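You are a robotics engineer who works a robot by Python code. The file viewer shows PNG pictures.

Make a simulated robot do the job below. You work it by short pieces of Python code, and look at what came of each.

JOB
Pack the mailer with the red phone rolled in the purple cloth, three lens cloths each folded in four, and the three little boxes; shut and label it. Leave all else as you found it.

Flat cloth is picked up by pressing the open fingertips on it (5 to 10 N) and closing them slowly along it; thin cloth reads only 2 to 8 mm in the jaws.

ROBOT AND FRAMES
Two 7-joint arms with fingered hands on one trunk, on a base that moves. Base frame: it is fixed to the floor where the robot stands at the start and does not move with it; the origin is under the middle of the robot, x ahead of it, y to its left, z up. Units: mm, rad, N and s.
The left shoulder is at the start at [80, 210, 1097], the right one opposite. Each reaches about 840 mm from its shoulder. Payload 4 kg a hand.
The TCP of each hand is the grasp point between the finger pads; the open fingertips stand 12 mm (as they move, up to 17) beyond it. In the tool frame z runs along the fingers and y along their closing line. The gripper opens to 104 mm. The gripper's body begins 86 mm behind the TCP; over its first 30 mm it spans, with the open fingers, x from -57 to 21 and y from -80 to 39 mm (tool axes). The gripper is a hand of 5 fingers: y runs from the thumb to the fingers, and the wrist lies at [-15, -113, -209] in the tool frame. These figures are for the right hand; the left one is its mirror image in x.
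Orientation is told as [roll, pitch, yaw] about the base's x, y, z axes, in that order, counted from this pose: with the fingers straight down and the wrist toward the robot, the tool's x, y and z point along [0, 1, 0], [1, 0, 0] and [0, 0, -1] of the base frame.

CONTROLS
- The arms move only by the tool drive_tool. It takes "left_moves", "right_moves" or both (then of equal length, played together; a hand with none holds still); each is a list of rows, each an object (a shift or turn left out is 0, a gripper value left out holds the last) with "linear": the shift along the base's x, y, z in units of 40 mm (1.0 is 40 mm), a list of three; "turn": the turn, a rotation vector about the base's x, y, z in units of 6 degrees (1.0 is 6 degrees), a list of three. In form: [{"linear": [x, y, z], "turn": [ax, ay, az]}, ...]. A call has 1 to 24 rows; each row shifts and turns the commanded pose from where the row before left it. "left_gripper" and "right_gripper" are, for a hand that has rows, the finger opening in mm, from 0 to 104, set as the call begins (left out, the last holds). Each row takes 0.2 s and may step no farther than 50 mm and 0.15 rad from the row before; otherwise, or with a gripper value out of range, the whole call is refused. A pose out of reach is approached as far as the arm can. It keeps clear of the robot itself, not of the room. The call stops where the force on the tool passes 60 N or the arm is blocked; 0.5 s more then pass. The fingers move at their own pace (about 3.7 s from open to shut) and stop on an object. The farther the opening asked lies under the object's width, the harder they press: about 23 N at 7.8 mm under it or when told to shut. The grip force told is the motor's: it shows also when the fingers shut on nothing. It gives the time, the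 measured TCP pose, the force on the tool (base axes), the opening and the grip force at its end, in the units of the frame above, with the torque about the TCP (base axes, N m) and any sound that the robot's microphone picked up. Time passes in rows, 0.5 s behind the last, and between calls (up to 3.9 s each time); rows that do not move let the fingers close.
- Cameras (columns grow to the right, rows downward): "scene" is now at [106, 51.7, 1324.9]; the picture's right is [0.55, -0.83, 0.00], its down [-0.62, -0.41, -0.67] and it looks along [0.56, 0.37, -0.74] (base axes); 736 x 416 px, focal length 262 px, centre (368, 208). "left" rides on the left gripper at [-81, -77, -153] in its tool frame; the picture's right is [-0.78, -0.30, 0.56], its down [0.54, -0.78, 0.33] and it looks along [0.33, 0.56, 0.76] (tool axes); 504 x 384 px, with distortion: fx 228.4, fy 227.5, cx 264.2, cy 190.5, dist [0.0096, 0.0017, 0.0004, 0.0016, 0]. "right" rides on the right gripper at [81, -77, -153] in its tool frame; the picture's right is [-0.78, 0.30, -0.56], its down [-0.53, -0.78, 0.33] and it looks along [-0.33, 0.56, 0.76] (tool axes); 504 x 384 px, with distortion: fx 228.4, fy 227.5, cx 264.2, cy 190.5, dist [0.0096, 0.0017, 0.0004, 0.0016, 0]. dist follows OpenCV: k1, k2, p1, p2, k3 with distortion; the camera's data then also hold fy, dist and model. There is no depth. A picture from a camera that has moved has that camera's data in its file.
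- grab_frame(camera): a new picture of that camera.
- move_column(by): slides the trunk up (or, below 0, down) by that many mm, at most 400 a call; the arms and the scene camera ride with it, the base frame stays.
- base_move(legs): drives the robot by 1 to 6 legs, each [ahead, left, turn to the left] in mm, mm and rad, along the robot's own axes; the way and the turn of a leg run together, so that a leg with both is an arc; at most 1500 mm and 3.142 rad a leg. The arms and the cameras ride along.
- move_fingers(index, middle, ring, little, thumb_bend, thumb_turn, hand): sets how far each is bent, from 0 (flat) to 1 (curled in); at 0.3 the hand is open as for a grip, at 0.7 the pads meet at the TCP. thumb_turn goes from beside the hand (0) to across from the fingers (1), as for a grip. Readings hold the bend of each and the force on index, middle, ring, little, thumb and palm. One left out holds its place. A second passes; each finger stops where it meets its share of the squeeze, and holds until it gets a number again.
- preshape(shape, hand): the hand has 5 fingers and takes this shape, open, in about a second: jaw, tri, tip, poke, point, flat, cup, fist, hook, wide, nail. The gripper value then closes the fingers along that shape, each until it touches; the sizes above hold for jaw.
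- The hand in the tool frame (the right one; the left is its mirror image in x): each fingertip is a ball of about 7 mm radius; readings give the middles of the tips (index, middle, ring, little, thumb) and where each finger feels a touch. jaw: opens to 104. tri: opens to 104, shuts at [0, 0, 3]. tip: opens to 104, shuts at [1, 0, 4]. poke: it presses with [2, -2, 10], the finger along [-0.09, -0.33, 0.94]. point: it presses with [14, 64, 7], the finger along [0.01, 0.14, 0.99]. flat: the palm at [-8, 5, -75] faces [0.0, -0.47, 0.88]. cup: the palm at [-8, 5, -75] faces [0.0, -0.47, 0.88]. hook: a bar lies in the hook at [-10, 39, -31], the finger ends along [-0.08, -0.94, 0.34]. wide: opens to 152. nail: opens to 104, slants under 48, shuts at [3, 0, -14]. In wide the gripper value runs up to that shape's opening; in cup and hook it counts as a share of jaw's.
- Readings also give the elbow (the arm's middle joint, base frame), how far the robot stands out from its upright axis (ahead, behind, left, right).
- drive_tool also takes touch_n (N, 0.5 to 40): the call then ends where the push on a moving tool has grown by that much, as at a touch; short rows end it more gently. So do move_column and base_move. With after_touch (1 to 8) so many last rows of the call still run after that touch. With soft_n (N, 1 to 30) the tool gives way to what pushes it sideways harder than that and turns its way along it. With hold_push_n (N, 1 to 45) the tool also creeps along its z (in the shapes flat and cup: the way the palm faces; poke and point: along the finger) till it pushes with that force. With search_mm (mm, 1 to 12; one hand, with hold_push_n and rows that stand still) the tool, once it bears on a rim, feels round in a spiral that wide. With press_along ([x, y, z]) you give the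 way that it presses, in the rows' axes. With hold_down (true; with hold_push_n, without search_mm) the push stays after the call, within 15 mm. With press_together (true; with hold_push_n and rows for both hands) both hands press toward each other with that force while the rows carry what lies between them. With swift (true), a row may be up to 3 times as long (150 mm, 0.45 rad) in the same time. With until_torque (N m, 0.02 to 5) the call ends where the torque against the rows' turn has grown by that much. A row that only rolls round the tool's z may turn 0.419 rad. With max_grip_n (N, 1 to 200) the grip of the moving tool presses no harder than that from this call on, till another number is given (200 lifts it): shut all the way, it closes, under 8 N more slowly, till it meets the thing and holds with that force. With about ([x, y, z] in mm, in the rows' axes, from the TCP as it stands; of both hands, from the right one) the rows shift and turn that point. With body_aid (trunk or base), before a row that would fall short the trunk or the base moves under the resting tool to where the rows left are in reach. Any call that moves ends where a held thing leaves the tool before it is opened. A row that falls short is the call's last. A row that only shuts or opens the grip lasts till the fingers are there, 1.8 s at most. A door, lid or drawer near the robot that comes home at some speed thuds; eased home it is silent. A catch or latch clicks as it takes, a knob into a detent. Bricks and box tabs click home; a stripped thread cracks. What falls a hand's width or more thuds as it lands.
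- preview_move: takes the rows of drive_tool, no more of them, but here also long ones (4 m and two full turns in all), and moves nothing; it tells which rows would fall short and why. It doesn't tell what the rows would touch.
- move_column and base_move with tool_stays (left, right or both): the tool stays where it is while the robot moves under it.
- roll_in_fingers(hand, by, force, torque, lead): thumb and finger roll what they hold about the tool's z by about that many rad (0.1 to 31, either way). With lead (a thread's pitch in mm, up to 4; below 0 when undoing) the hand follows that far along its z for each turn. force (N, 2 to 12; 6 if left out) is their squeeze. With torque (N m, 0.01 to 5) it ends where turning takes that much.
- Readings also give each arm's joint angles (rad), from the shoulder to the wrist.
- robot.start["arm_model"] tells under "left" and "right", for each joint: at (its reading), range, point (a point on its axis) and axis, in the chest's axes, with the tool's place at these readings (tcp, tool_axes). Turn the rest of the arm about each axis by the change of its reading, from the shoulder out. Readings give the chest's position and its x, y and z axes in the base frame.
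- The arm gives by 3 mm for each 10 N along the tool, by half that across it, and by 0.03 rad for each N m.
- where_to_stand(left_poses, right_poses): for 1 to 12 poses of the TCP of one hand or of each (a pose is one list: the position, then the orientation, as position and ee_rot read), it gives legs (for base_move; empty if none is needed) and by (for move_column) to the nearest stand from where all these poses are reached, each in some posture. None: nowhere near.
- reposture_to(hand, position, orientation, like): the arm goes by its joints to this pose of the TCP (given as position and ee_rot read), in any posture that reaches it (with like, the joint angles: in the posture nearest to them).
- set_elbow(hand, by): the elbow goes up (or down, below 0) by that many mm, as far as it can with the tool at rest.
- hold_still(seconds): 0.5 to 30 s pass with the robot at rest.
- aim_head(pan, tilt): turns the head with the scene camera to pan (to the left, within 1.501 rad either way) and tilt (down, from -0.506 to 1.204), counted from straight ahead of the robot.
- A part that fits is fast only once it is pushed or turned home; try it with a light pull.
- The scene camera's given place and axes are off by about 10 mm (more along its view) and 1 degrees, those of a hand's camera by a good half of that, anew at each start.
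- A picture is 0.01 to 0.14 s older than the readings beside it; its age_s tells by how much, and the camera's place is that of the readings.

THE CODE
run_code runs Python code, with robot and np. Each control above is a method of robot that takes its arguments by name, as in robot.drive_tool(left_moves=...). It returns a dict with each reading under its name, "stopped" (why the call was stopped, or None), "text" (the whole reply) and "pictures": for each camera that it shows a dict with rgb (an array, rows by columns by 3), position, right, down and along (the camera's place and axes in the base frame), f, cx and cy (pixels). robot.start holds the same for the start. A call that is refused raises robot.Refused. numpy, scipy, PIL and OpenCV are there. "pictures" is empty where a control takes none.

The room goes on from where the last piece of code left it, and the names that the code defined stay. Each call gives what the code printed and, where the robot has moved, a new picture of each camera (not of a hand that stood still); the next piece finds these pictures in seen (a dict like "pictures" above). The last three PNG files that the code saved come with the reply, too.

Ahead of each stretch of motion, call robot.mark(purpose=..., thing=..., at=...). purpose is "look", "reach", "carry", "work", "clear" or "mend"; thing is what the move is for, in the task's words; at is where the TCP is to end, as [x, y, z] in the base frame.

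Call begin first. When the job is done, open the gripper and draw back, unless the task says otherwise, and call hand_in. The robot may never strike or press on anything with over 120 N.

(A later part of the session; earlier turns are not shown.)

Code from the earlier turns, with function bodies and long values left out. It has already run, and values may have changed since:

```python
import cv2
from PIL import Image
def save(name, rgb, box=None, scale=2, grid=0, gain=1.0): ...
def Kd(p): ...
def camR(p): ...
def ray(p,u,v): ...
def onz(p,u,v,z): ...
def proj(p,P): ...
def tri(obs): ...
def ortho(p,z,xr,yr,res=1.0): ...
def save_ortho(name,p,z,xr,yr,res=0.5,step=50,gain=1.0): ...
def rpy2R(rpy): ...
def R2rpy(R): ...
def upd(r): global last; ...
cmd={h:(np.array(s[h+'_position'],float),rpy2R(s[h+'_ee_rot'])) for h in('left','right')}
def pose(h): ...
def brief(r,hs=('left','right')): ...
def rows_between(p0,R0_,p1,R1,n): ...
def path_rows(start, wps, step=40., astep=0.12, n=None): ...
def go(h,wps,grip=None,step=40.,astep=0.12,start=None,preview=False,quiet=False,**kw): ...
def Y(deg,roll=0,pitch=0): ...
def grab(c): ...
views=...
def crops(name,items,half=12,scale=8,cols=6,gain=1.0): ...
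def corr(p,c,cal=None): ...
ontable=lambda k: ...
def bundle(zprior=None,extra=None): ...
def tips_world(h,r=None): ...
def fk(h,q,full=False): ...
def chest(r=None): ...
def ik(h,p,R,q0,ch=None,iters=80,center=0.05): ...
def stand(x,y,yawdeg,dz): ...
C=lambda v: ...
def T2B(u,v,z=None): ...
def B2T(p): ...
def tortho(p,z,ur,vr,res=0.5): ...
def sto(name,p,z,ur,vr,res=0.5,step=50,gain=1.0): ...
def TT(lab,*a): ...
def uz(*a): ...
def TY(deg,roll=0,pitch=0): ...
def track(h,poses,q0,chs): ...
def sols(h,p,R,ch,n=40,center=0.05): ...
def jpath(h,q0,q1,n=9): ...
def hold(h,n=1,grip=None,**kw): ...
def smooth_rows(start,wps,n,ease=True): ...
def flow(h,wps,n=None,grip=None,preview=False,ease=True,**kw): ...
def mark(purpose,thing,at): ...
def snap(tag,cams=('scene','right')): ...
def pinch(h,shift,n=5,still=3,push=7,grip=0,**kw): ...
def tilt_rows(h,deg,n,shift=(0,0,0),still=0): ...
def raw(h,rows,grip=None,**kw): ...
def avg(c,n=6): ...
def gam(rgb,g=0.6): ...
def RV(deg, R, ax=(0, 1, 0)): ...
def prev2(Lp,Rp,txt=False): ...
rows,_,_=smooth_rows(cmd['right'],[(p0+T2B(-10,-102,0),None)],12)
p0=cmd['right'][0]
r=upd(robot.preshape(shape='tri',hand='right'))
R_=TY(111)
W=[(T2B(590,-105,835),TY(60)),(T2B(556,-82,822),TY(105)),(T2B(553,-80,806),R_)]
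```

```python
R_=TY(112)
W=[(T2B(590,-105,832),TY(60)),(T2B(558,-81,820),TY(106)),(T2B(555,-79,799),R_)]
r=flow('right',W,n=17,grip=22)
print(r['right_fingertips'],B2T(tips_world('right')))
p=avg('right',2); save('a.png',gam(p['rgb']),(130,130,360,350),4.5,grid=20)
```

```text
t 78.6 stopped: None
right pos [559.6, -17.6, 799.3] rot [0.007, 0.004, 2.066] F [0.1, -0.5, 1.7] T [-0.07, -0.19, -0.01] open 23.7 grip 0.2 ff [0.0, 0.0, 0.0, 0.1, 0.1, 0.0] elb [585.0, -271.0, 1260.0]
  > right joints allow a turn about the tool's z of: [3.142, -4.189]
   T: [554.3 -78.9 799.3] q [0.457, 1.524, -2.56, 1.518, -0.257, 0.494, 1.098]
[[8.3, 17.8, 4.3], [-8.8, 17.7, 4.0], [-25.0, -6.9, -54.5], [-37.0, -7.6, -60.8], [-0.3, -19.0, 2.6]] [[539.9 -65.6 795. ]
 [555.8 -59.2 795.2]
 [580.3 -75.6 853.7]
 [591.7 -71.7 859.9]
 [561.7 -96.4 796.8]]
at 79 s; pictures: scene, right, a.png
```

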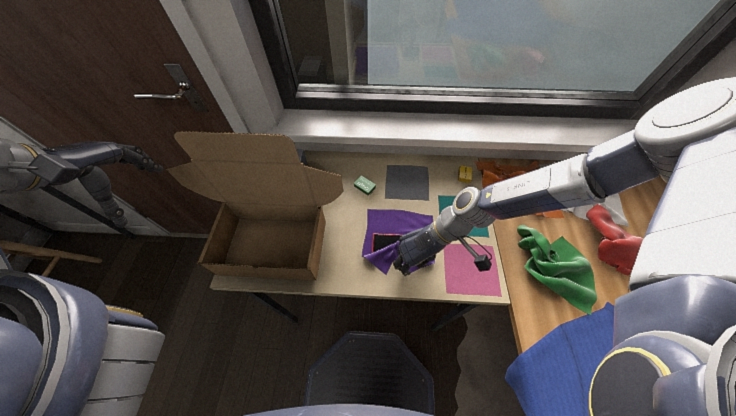

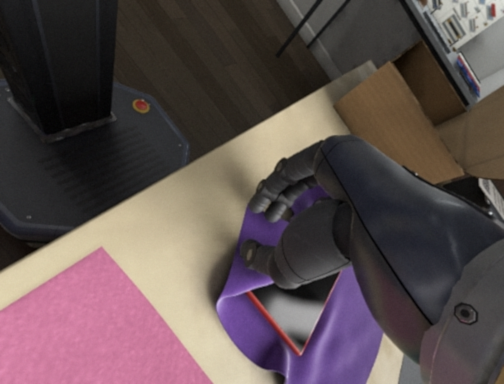

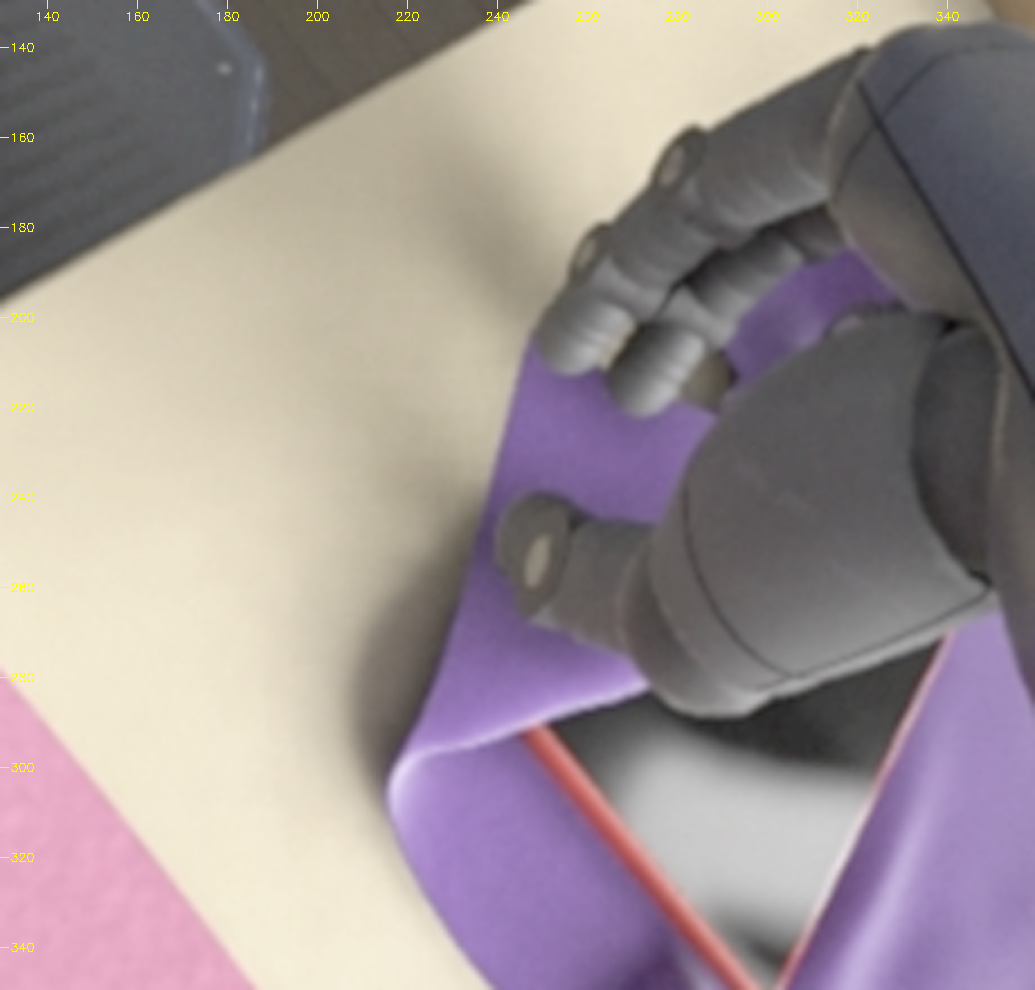

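```python
def sto_pts(name,p,z,ur,vr,pts,res=0.2,step=10,g=0.7):
    q=dict(p); q['rgb']=gam(p['rgb'],g)
    sto(name,q,z,ur,vr,res,step)
    im=np.array(Image.open(name))
    for P in pts:
        cv2.circle(im,(int((vr[1]-P[1])/res),int((ur[1]-P[0])/res)),int(3/res),(255,0,0),1)
    Image.fromarray(im).save(name)
def landing(h='right',ur=None,vr=None,z=782,name='a.png',n=2,idx=(0,1,4),half=70):
    p=corr(avg(h,n),h); t=B2T(tips_world(h))[list(idx)]; c=t.mean(0)
    sto_pts(name,p,z,ur or (c[0]-half,c[0]+half),vr or (c[1]-half,c[1]+half),t,res=half/400)
    return p
landing()
flow('right',[(T2B(558,-81,815),R_),(T2B(585,-100,842),TY(85)),(T2B(618,-120,830),TY(45)),(T2B(632,-122,812),TY(30))],n=16,preview=True)
```

```text
16 rows, max step 16 mm 0.101 rad: every row is in reach
at 79 s; pictures: scene, a.png
```

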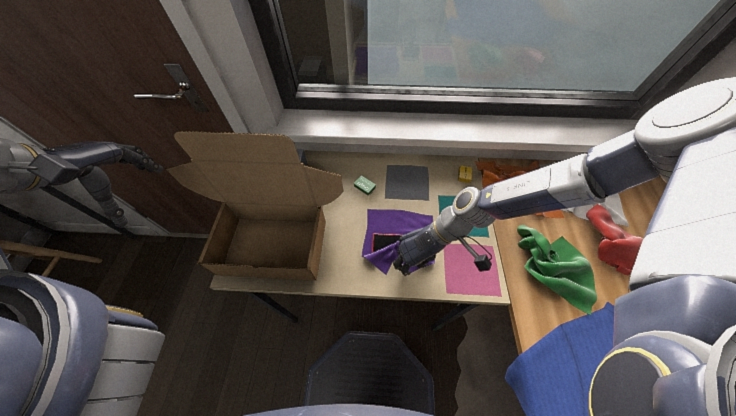

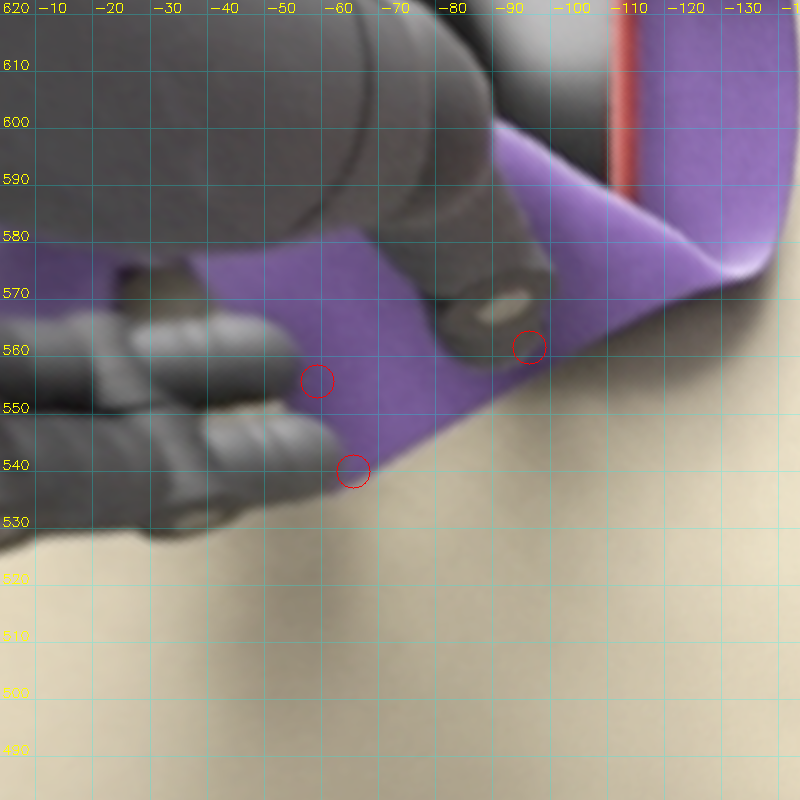

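```python
Z=[{'linear':[0,0,0]}]
def lin(T,n): return [{'linear':[float(x) for x in T2B(*T)/40/n]} for _ in range(n)]
mark('work','turn the right corner of the purple cloth over the phone',T2B(632,-122,812))
r=raw('right',lin((2,0.5,-5),2)+Z*2,hold_push_n=7)
r=raw('right',Z*7,grip=0,hold_push_n=7,max_grip_n=6)
p0=cmd['right'][0]
r=go('right',[(p0+T2B(2,-1,18),None,3)])
print(r['right_fingertips'])
p=avg('right',2); save('a.png',gam(p['rgb']),(130,130,360,350),4.5,grid=20)
```

```text
t 79.6 stopped: None
right pos [561.6, -16.1, 792.1] rot [0.007, 0.002, 2.065] F [1.6, 1.1, 6.4] T [-0.11, 0.15, 0.21] open 24.0 grip 0.1 ff [0.0, 0.0, 0.0, 0.0, 0.0, 0.1] elb [585.0, -269.0, 1253.0]
  > right joints allow a turn about the tool's z of: [3.142, -4.189]
   tips [[9.0, 16.8, 3.8], [-8.8, 17.7, 4.0], [-25.0, -6.9, -54.5], [-37.0, -7.6, -60.8], [-0.3, -19.0, 2.6]] touch None 
   T: [556.4 -77.6 792.1]
t 82.8 stopped: None
right pos [561.6, -16.8, 792.6] rot [0.007, 0.005, 2.065] F [1.2, -0.3, 7.1] T [-0.09, 0.15, 0.21] open 0.0 grip 6.1 ff [0.1, 0.0, 0.1, 0.1, 1.6, 0.0] elb [585.0, -269.0, 1254.0]
  > right joints allow a turn about the tool's z of: [3.142, -4.189]
   tips [[8.9, 0.4, 3.3], [-7.8, 2.3, 4.2], [-24.7, -4.6, -65.6], [-37.3, -6.3, -70.0], [1.1, -8.8, 3.1]] touch [None, None, None, None, [3.6, -12.7, 12.0]] 
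   T: [556.4 -78.3 792.6]
t 84.0 stopped: None
right pos [563.7, -17.1, 808.8] rot [0.005, -0.002, 2.065] F [-0.1, 0.4, 0.4] T [-0.13, 0.03, 0.07] open 0.0 grip 6.1 ff [0.0, 0.0, 0.1, 0.0, 0.0, 0.0] elb [580.0, -282.0, 1261.0]
  > right joints allow a turn about the tool's z of: [2.967, -4.189]
[[8.9, 0.4, 3.3], [-7.8, 2.3, 4.2], [-25.2, -3.9, -66.2], [-37.3, -6.3, -70.0], [0.4, -9.1, 2.7]]
at 84 s; pictures: scene, right, a.png
```

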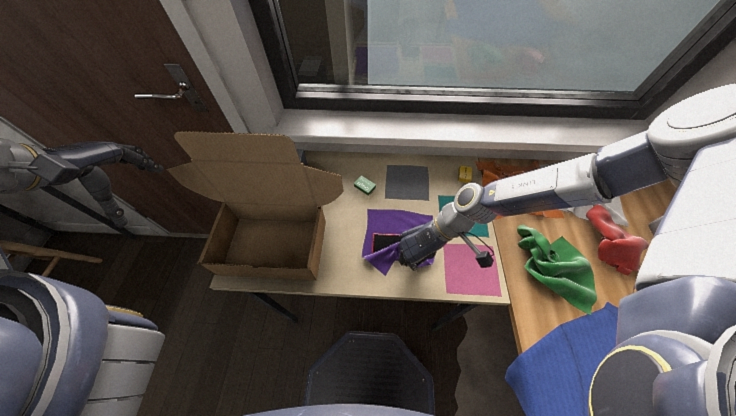

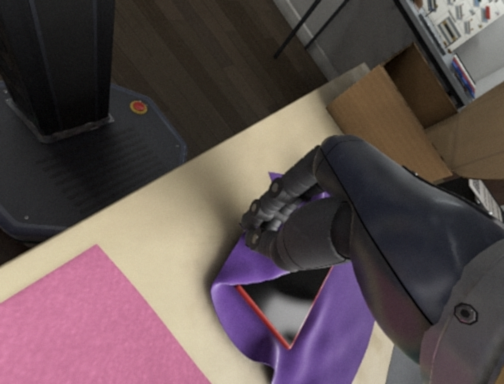

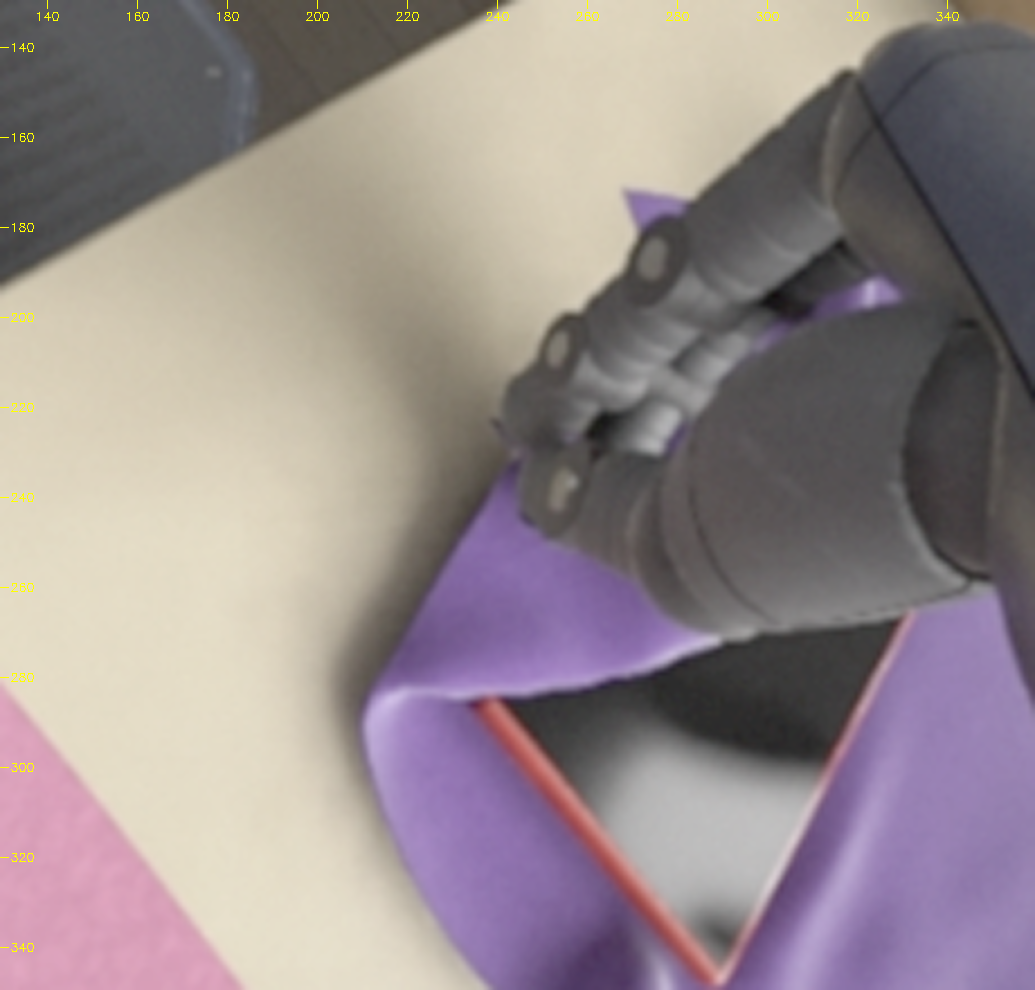

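```python
W=[(T2B(570,-87,831),TY(100)),(T2B(595,-101,842),TY(75)),(T2B(622,-116,830),TY(45)),(T2B(636,-121,811),TY(28))]
if flow('right',W,n=15,preview=True):
    r=flow('right',W,n=15)
    snap(14)
    save('a.png',gam(views['R14'][1]['rgb']),(40,60,360,350),3.5,grid=20)
    save('b.png',gam(views['S14'][1]['rgb']),(350,195,460,290),9,grid=10)
```

```text
15 rows, max step 13 mm 0.107 rad: every row is in reach
t 87.7 stopped: None
right pos [645.6, -50.5, 809.3] rot [0.0, 0.0, 0.599] F [0.6, 2.5, 3.2] T [-0.59, 0.37, 0.02] open 0.0 grip 6.3 ff [0.0, 0.0, 0.0, 0.0, 0.1, 0.0] elb [540.0, -344.0, 1227.0]
  > right joints allow a turn about the tool's z of: [2.618, -5.76]
   T: [ 636.2 -121.   809.3] q [0.738, 1.417, -2.447, 1.772, 0.094, -0.531, 1.656]
at 88 s; pictures: scene, right, a.png, b.png
```

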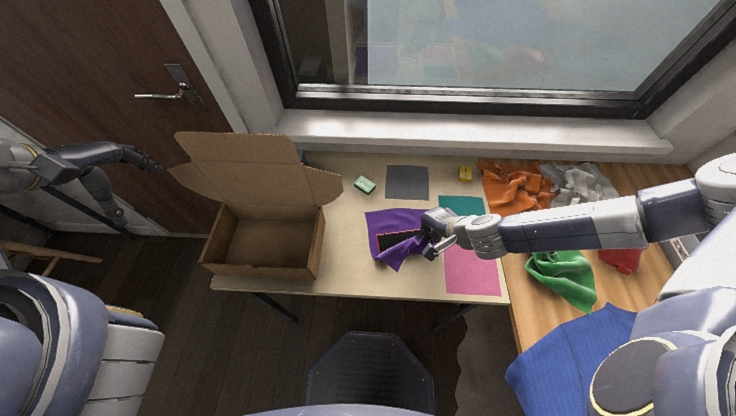

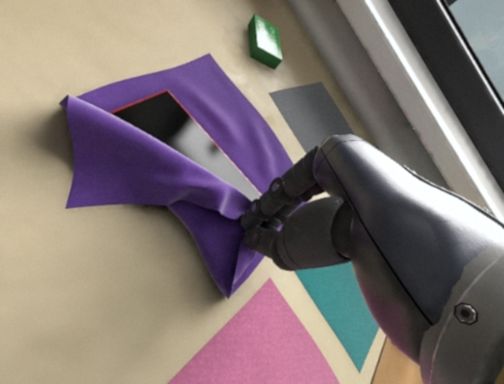

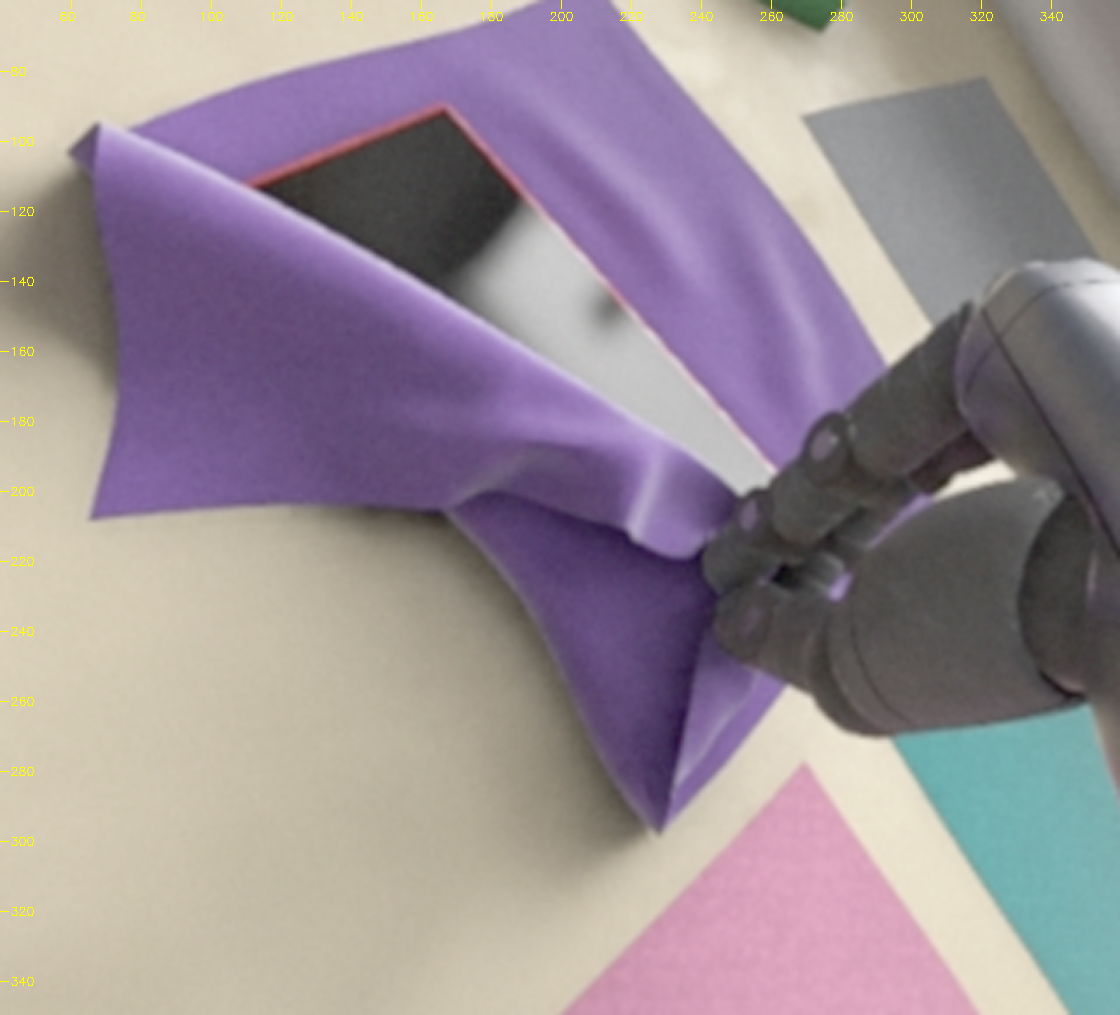

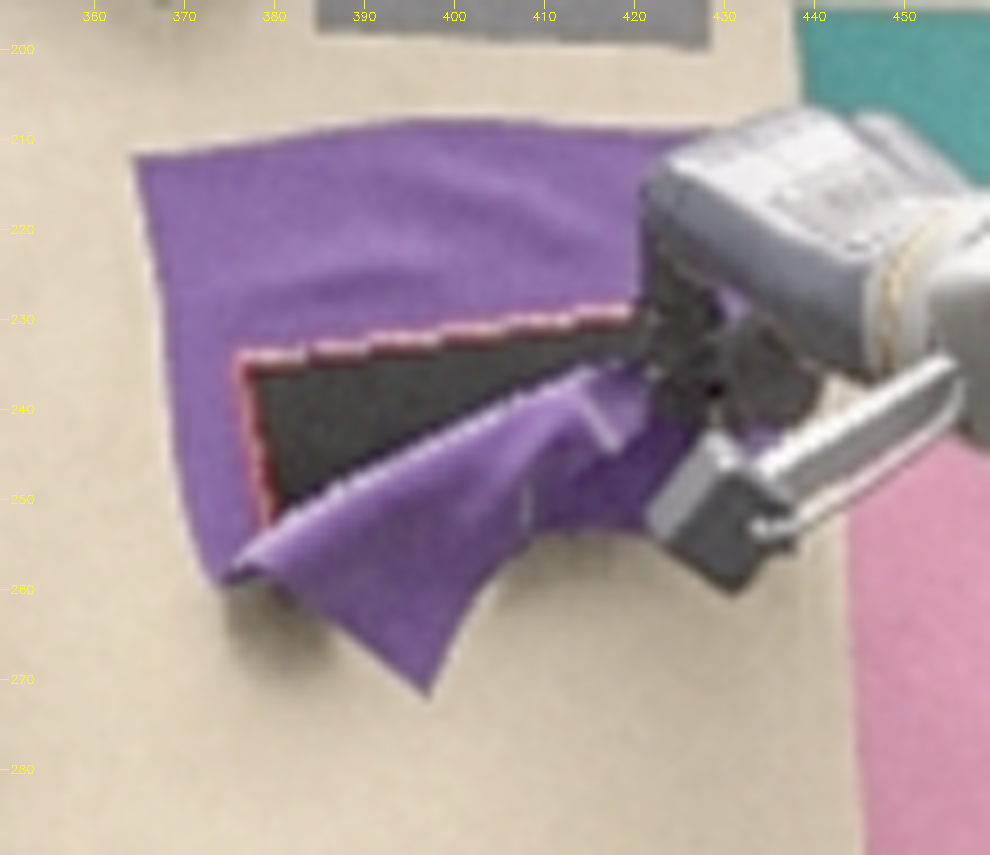

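```python
mark('clear','purple cloth',T2B(620,-100,850))
r=raw('right',lin((6,3,0),3)+Z,grip=26)
p0=cmd['right'][0]
r=flow('right',[(p0+T2B(2,0,22),None),(T2B(600,-110,860),TY(20))],n=5)
snap(15)
save('a.png',gam(views['R15'][1]['rgb']),(60,60,360,350),3.5,grid=20)
sto('b.png',C('R15'),783,(480,780),(-200,120),0.35,step=20,gain=1.4)
sto('c.png',C('S15'),783,(480,780),(-200,120),0.35,step=20,gain=1.4)
```

```text
t 88.9 stopped: None
right pos [651.2, -46.8, 808.6] rot [0.002, 0.0, 0.599] F [1.5, 0.5, 2.3] T [-0.17, 0.46, 0.11] open 27.3 grip 0.2 ff [0.0, 0.1, 0.1, 0.0, 0.0, 0.1] elb [538.0, -345.0, 1220.0]
  > right joints allow a turn about the tool's z of: [2.618, -5.76]
   tips [[8.8, 19.9, 3.7], [-7.7, 19.9, 3.8], [-24.5, -5.6, -55.7], [-36.0, -7.5, -61.6], [-0.6, -21.0, 2.5]] touch None 
   T: [ 642.1 -118.   808.6]
t 90.4 stopped: None
right pos [608.3, -43.7, 860.7] rot [0.0, 0.0, 0.462] F [0.4, -1.3, 0.9] T [0.12, 0.13, 0.19] open 27.4 grip 0.0 ff [0.0, 0.0, 0.0, 0.0, 0.0, 0.0] elb [530.0, -357.0, 1239.0]
  > right joints allow a turn about the tool's z of: [2.094, -5.934]
   T: [ 599.8 -110.2  860.7] q [0.789, 1.463, -2.368, 2.033, 0.195, -0.817, 1.669]
at 90 s; pictures: scene, right, a.png, b.png, c.png
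```

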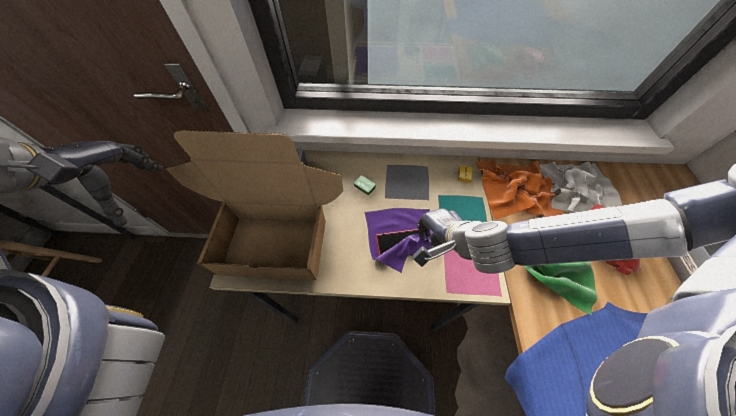

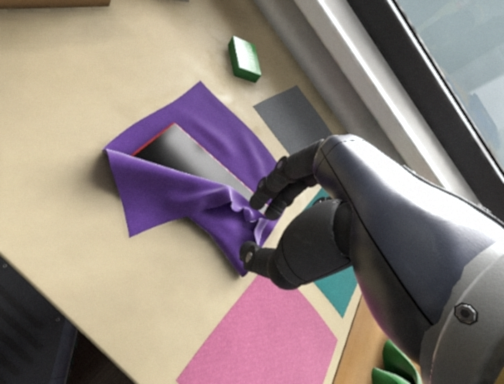

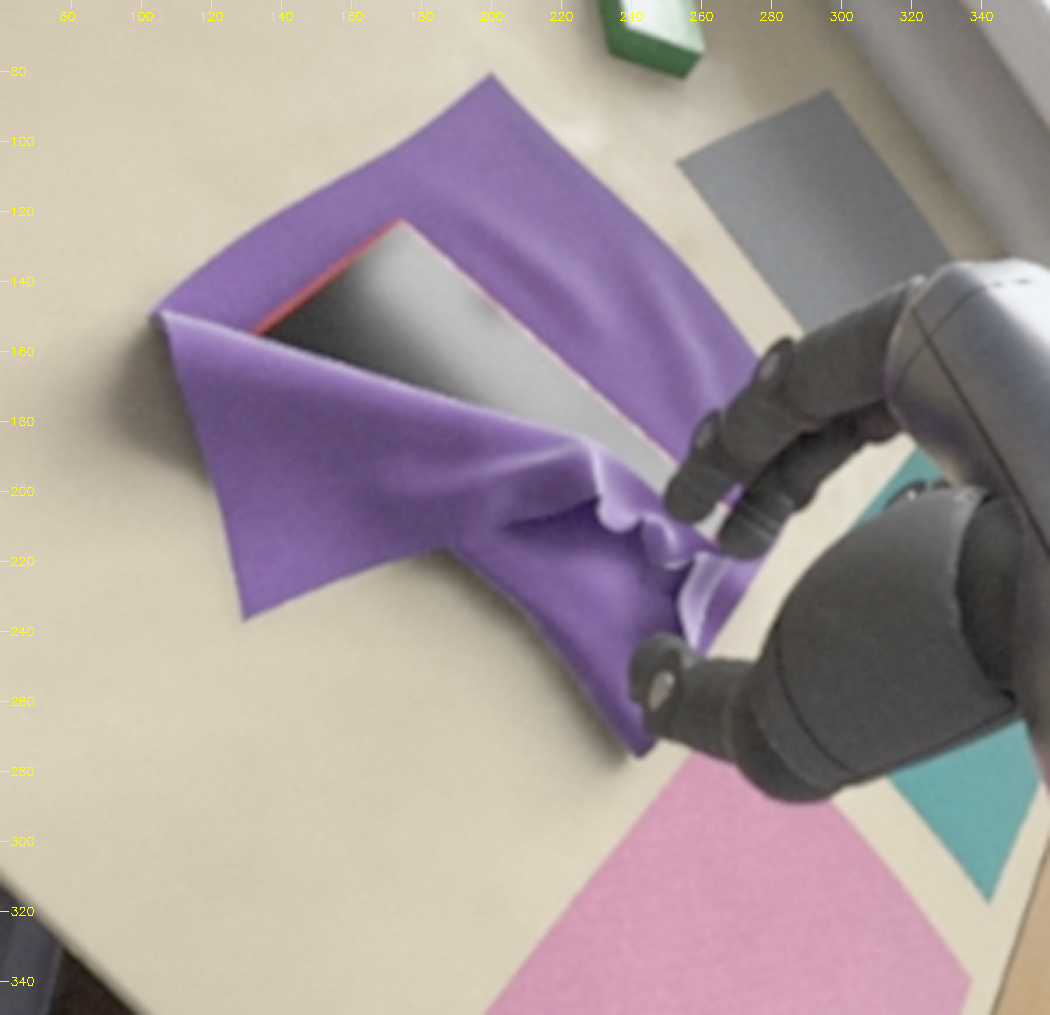

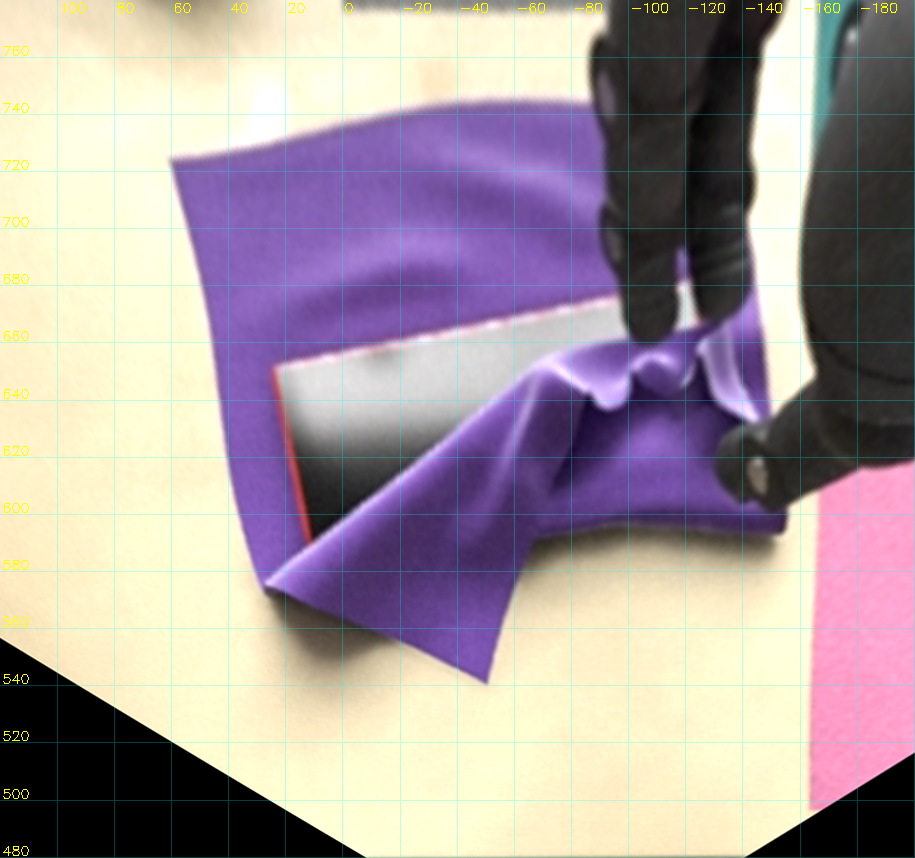

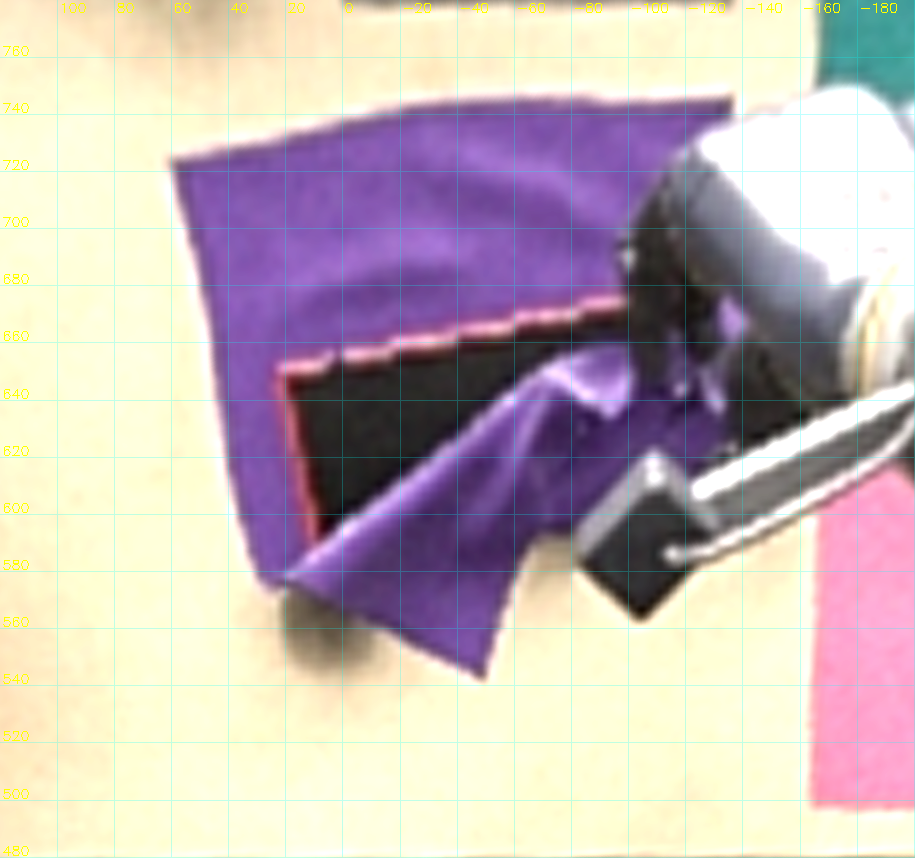

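```python
R_=TY(-20)
mark('reach','near left corner of the purple cloth',T2B(563,-47,792))
W=[(T2B(570,-60,835),TY(-12)),(T2B(563,-47,803),R_)]
if flow('right',W,n=9,preview=True):
    r=flow('right',W,n=9,grip=17)
    print(r['right_fingertips'],B2T(tips_world('right')))
    landing()
```

```text
9 rows, max step 19 mm 0.091 rad: every row is in reach
t 92.5 stopped: None
right pos [564.5, 15.4, 803.6] rot [0.0, 0.002, -0.237] F [-0.2, 0.6, 1.5] T [-0.16, 0.1, 0.04] open 14.8 grip 0.0 ff [0.0, 0.0, 0.0, 0.1, 0.1, 0.1] elb [529.0, -255.0, 1082.0]
  > right joints allow a turn about the tool's z of: [1.222, -6.283]
   T: [562.8 -46.6 803.6] q [0.454, 0.908, -2.159, 1.815, 0.183, -1.609, 2.108]
[[8.4, 15.2, 3.6], [-7.6, 14.1, 4.2], [-24.6, -7.1, -54.7], [-37.2, -7.4, -62.0], [-0.1, -16.8, 2.9]] [[579.9 -43.9 800. ]
 [573.4 -58.6 799.4]
 [547.8 -67.4 858.3]
 [543.3 -79.1 865.6]
 [546.9 -41.  800.7]]
at 93 s; pictures: scene, right, a.png
```

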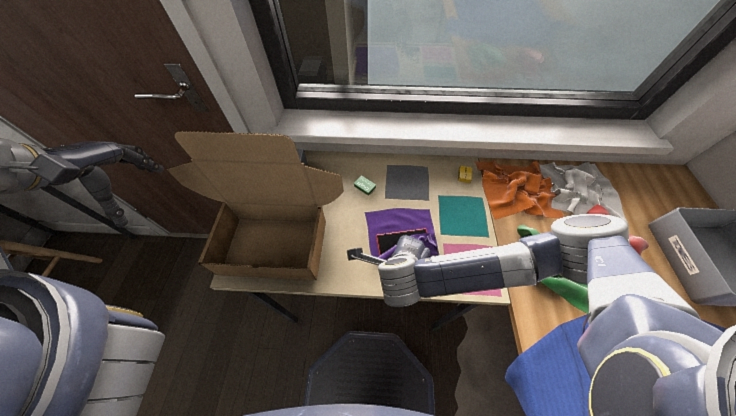

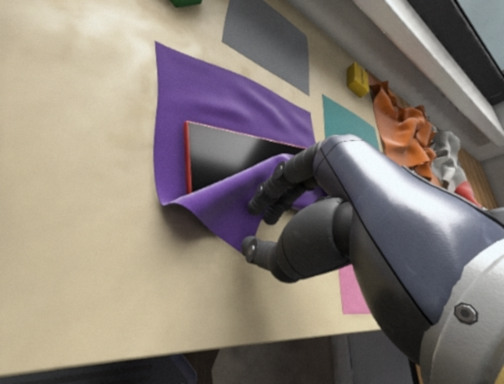

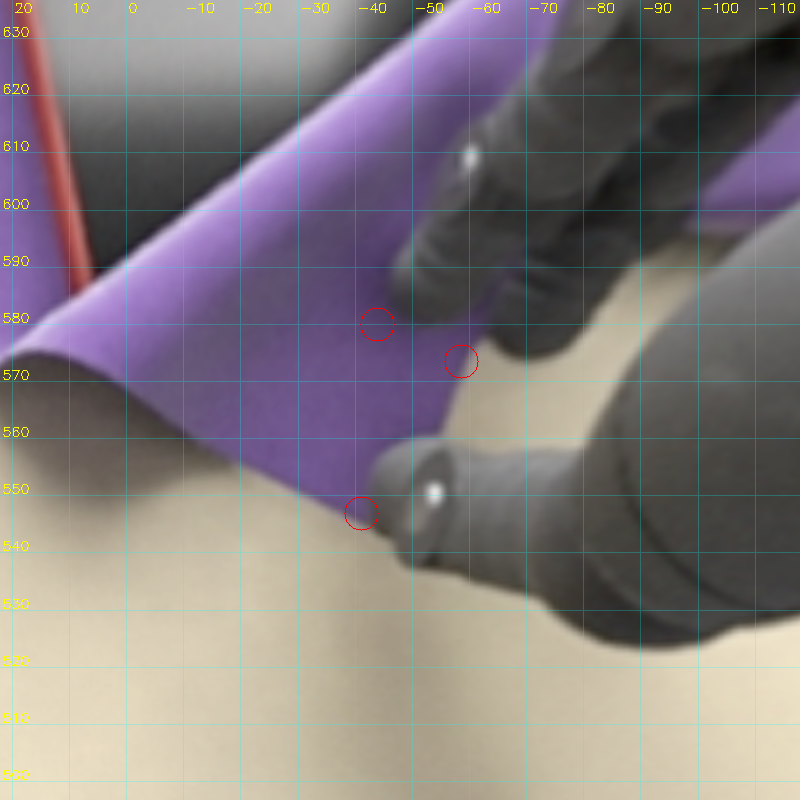

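```python
mark('work','turn the left corner of the purple cloth over the phone',T2B(642,14,812))
r=raw('right',lin((2.5,2,-9),3)+Z*3,hold_push_n=7)
p=avg('right',2); save('a.png',gam(p['rgb']),(160,130,340,310),4,grid=20)
r=raw('right',Z*6,grip=0,hold_push_n=7,max_grip_n=6)
p=avg('right',2); save('b.png',gam(p['rgb']),(160,130,340,310),4,grid=20)
p0=cmd['right'][0]
r=go('right',[(p0+T2B(2,1,18),None,3)])
print(r['right_fingertips'])
p=avg('right',2); save('c.png',gam(p['rgb']),(160,130,340,310),4,grid=20)
```

```text
t 94.2 stopped: None
right pos [566.8, 17.9, 792.5] rot [0.002, 0.003, -0.236] F [-0.5, -0.3, 6.4] T [0.0, 0.13, 0.15] open 17.2 grip 0.0 ff [0.1, 0.1, 0.1, 0.0, 0.2, 0.1] elb [527.0, -253.0, 1078.0]
  > right joints allow a turn about the tool's z of: [1.396, -6.283]
   tips [[9.1, 15.9, 3.9], [-9.8, 15.1, 3.8], [-24.6, -7.1, -54.7], [-37.2, -7.4, -62.0], [-0.1, -16.8, 2.9]] touch None 
   T: [565.3 -44.4 792.5]
t 96.9 stopped: None
right pos [567.9, 18.3, 793.5] rot [0.002, 0.0, -0.236] F [0.3, -0.5, 6.4] T [0.04, -0.06, 0.16] open 0.0 grip 5.2 ff [0.0, 0.0, 0.0, 0.0, 0.0, 0.1] elb [527.0, -253.0, 1078.0]
  > right joints allow a turn about the tool's z of: [1.396, -6.283]
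   tips [[8.5, 0.6, 4.2], [-8.6, 2.6, 5.3], [-25.4, -5.5, -64.5], [-36.9, -5.4, -69.9], [-0.6, -5.2, 4.2]] touch None 
   T: [566.5 -44.1 793.5]
t 98.2 stopped: None
right pos [569.0, 18.8, 808.6] rot [0.0, 0.002, -0.236] F [-0.1, 0.0, 2.6] T [-0.14, 0.21, 0.09] open 0.0 grip 3.2 ff [0.1, 0.0, 0.0, 0.1, 0.0, 0.1] elb [529.0, -255.0, 1082.0]
  > right joints allow a turn about the tool's z of: [1.222, -6.283]
[[9.0, 4.1, 4.5], [-8.9, 2.9, 4.3], [-25.8, -5.3, -62.0], [-35.7, -7.1, -67.9], [-0.1, -5.6, 3.9]]
at 99 s; pictures: scene, right, a.png, b.png, c.png
```

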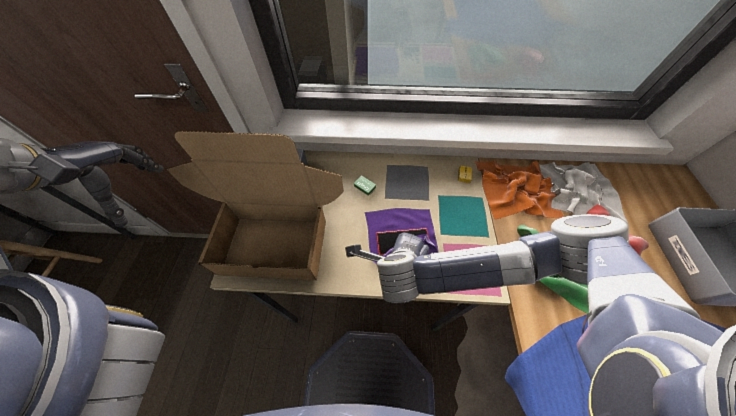

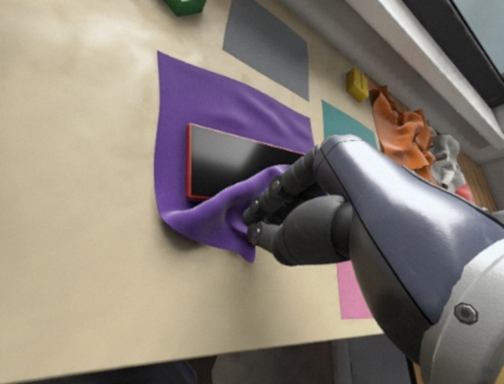

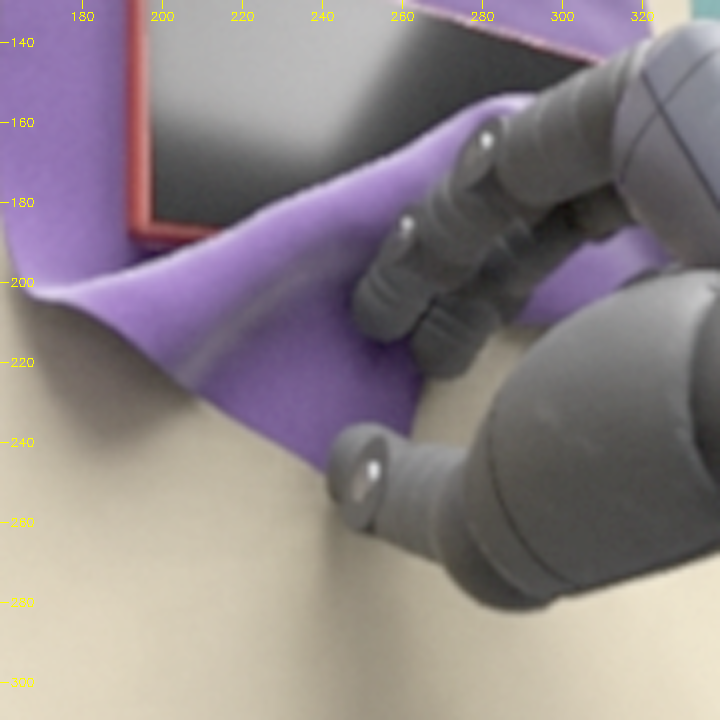

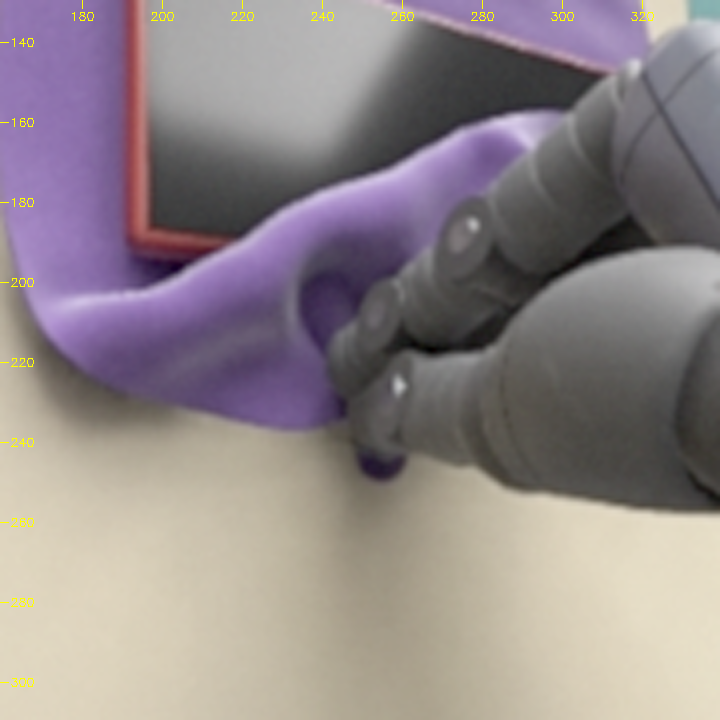

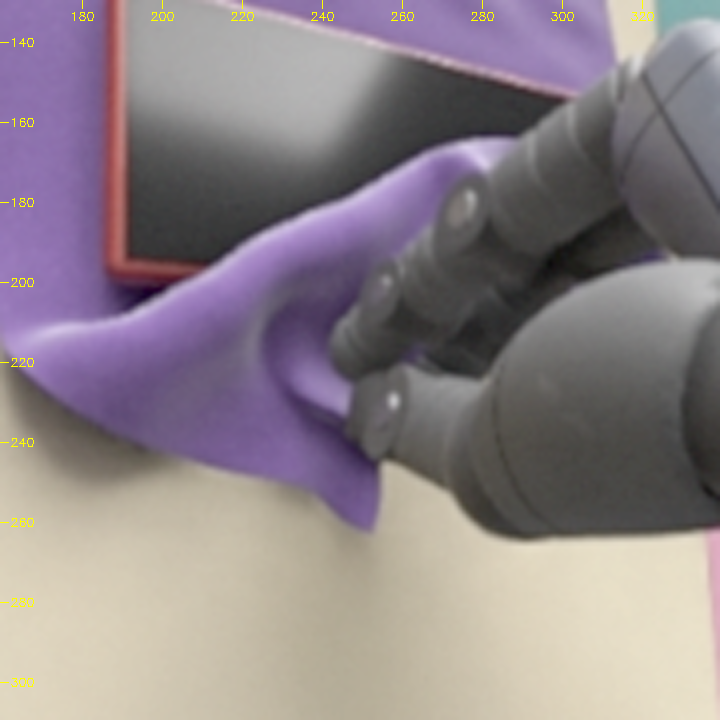

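```python
snap(16)
sto('a.png',C('R16'),783,(500,700),(-120,80),0.22,step=20,gain=1.4)
sto('b.png',C('S16'),783,(500,700),(-120,80),0.22,step=20,gain=1.4)
```

```text
at 100 s; pictures: a.png, b.png
```

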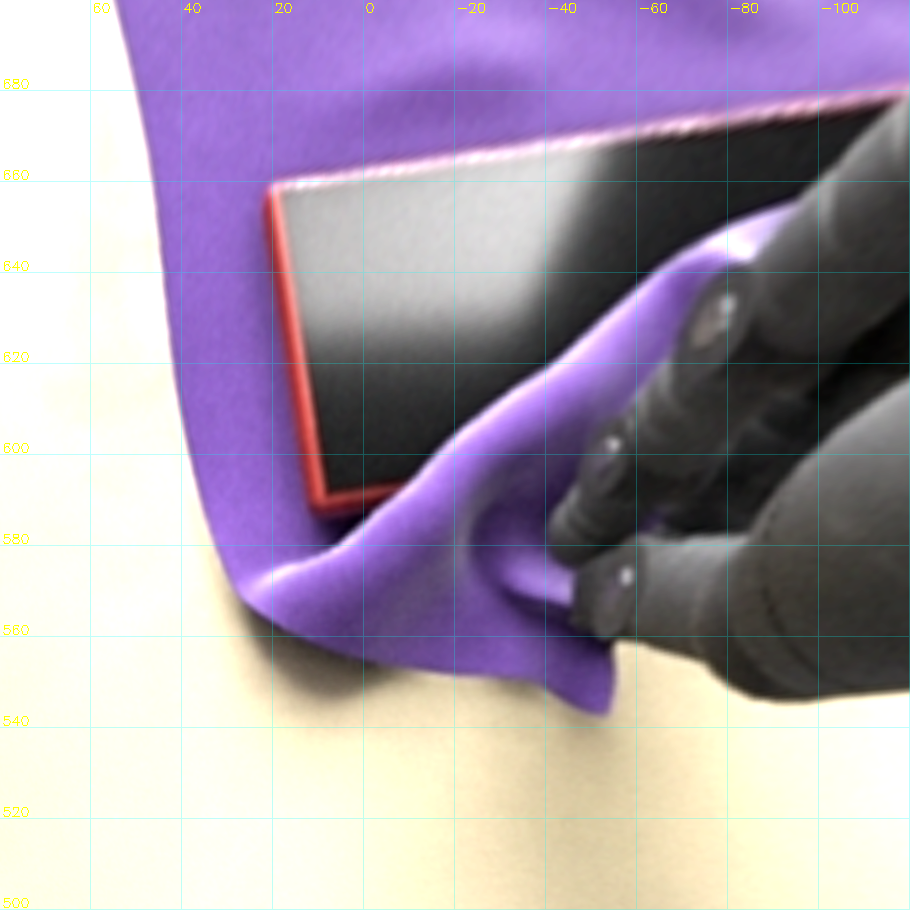

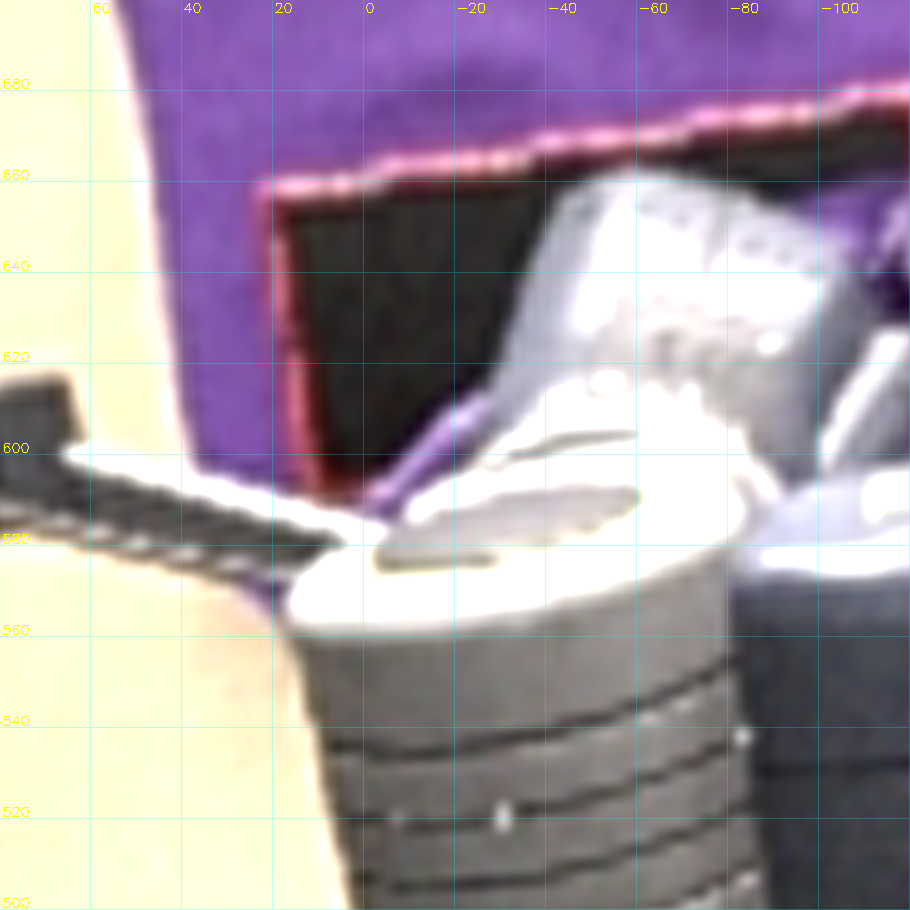

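```python
R_=TY(-9)
mark('mend','near left corner of the purple cloth (pinch again)',T2B(567,-49,792))
r=flow('right',[(T2B(567,-49,811),TY(-12)),(T2B(567,-49,800),R_)],n=5,grip=25)
print(r['right_fingertips'],B2T(tips_world('right')))
landing(half=50)
```

```text
t 101.4 stopped: None
right pos [567.8, 13.0, 797.2] rot [-0.003, -0.002, -0.049] F [-0.3, -0.3, 2.3] T [-0.02, 0.3, 0.14] open 25.2 grip 0.0 ff [0.0, 0.0, 0.0, 0.1, 0.0, 0.0] elb [537.0, -269.0, 1102.0]
  > right joints allow a turn about the tool's z of: [1.571, -6.283]
   T: [565.8 -49.4 797.2] q [0.497, 0.979, -2.26, 1.836, 0.14, -1.45, 2.032]
[[9.4, 19.1, 3.8], [-8.8, 20.0, 4.3], [-25.0, -6.5, -56.2], [-36.6, -7.9, -61.8], [-0.1, -20.8, 2.7]] [[586.2 -43.1 793.4]
 [584.2 -61.3 793. ]
 [555.3 -72.9 853.5]
 [552.1 -84.1 859.1]
 [545.2 -46.2 794.5]]
at 101 s; pictures: scene, right, a.png
```

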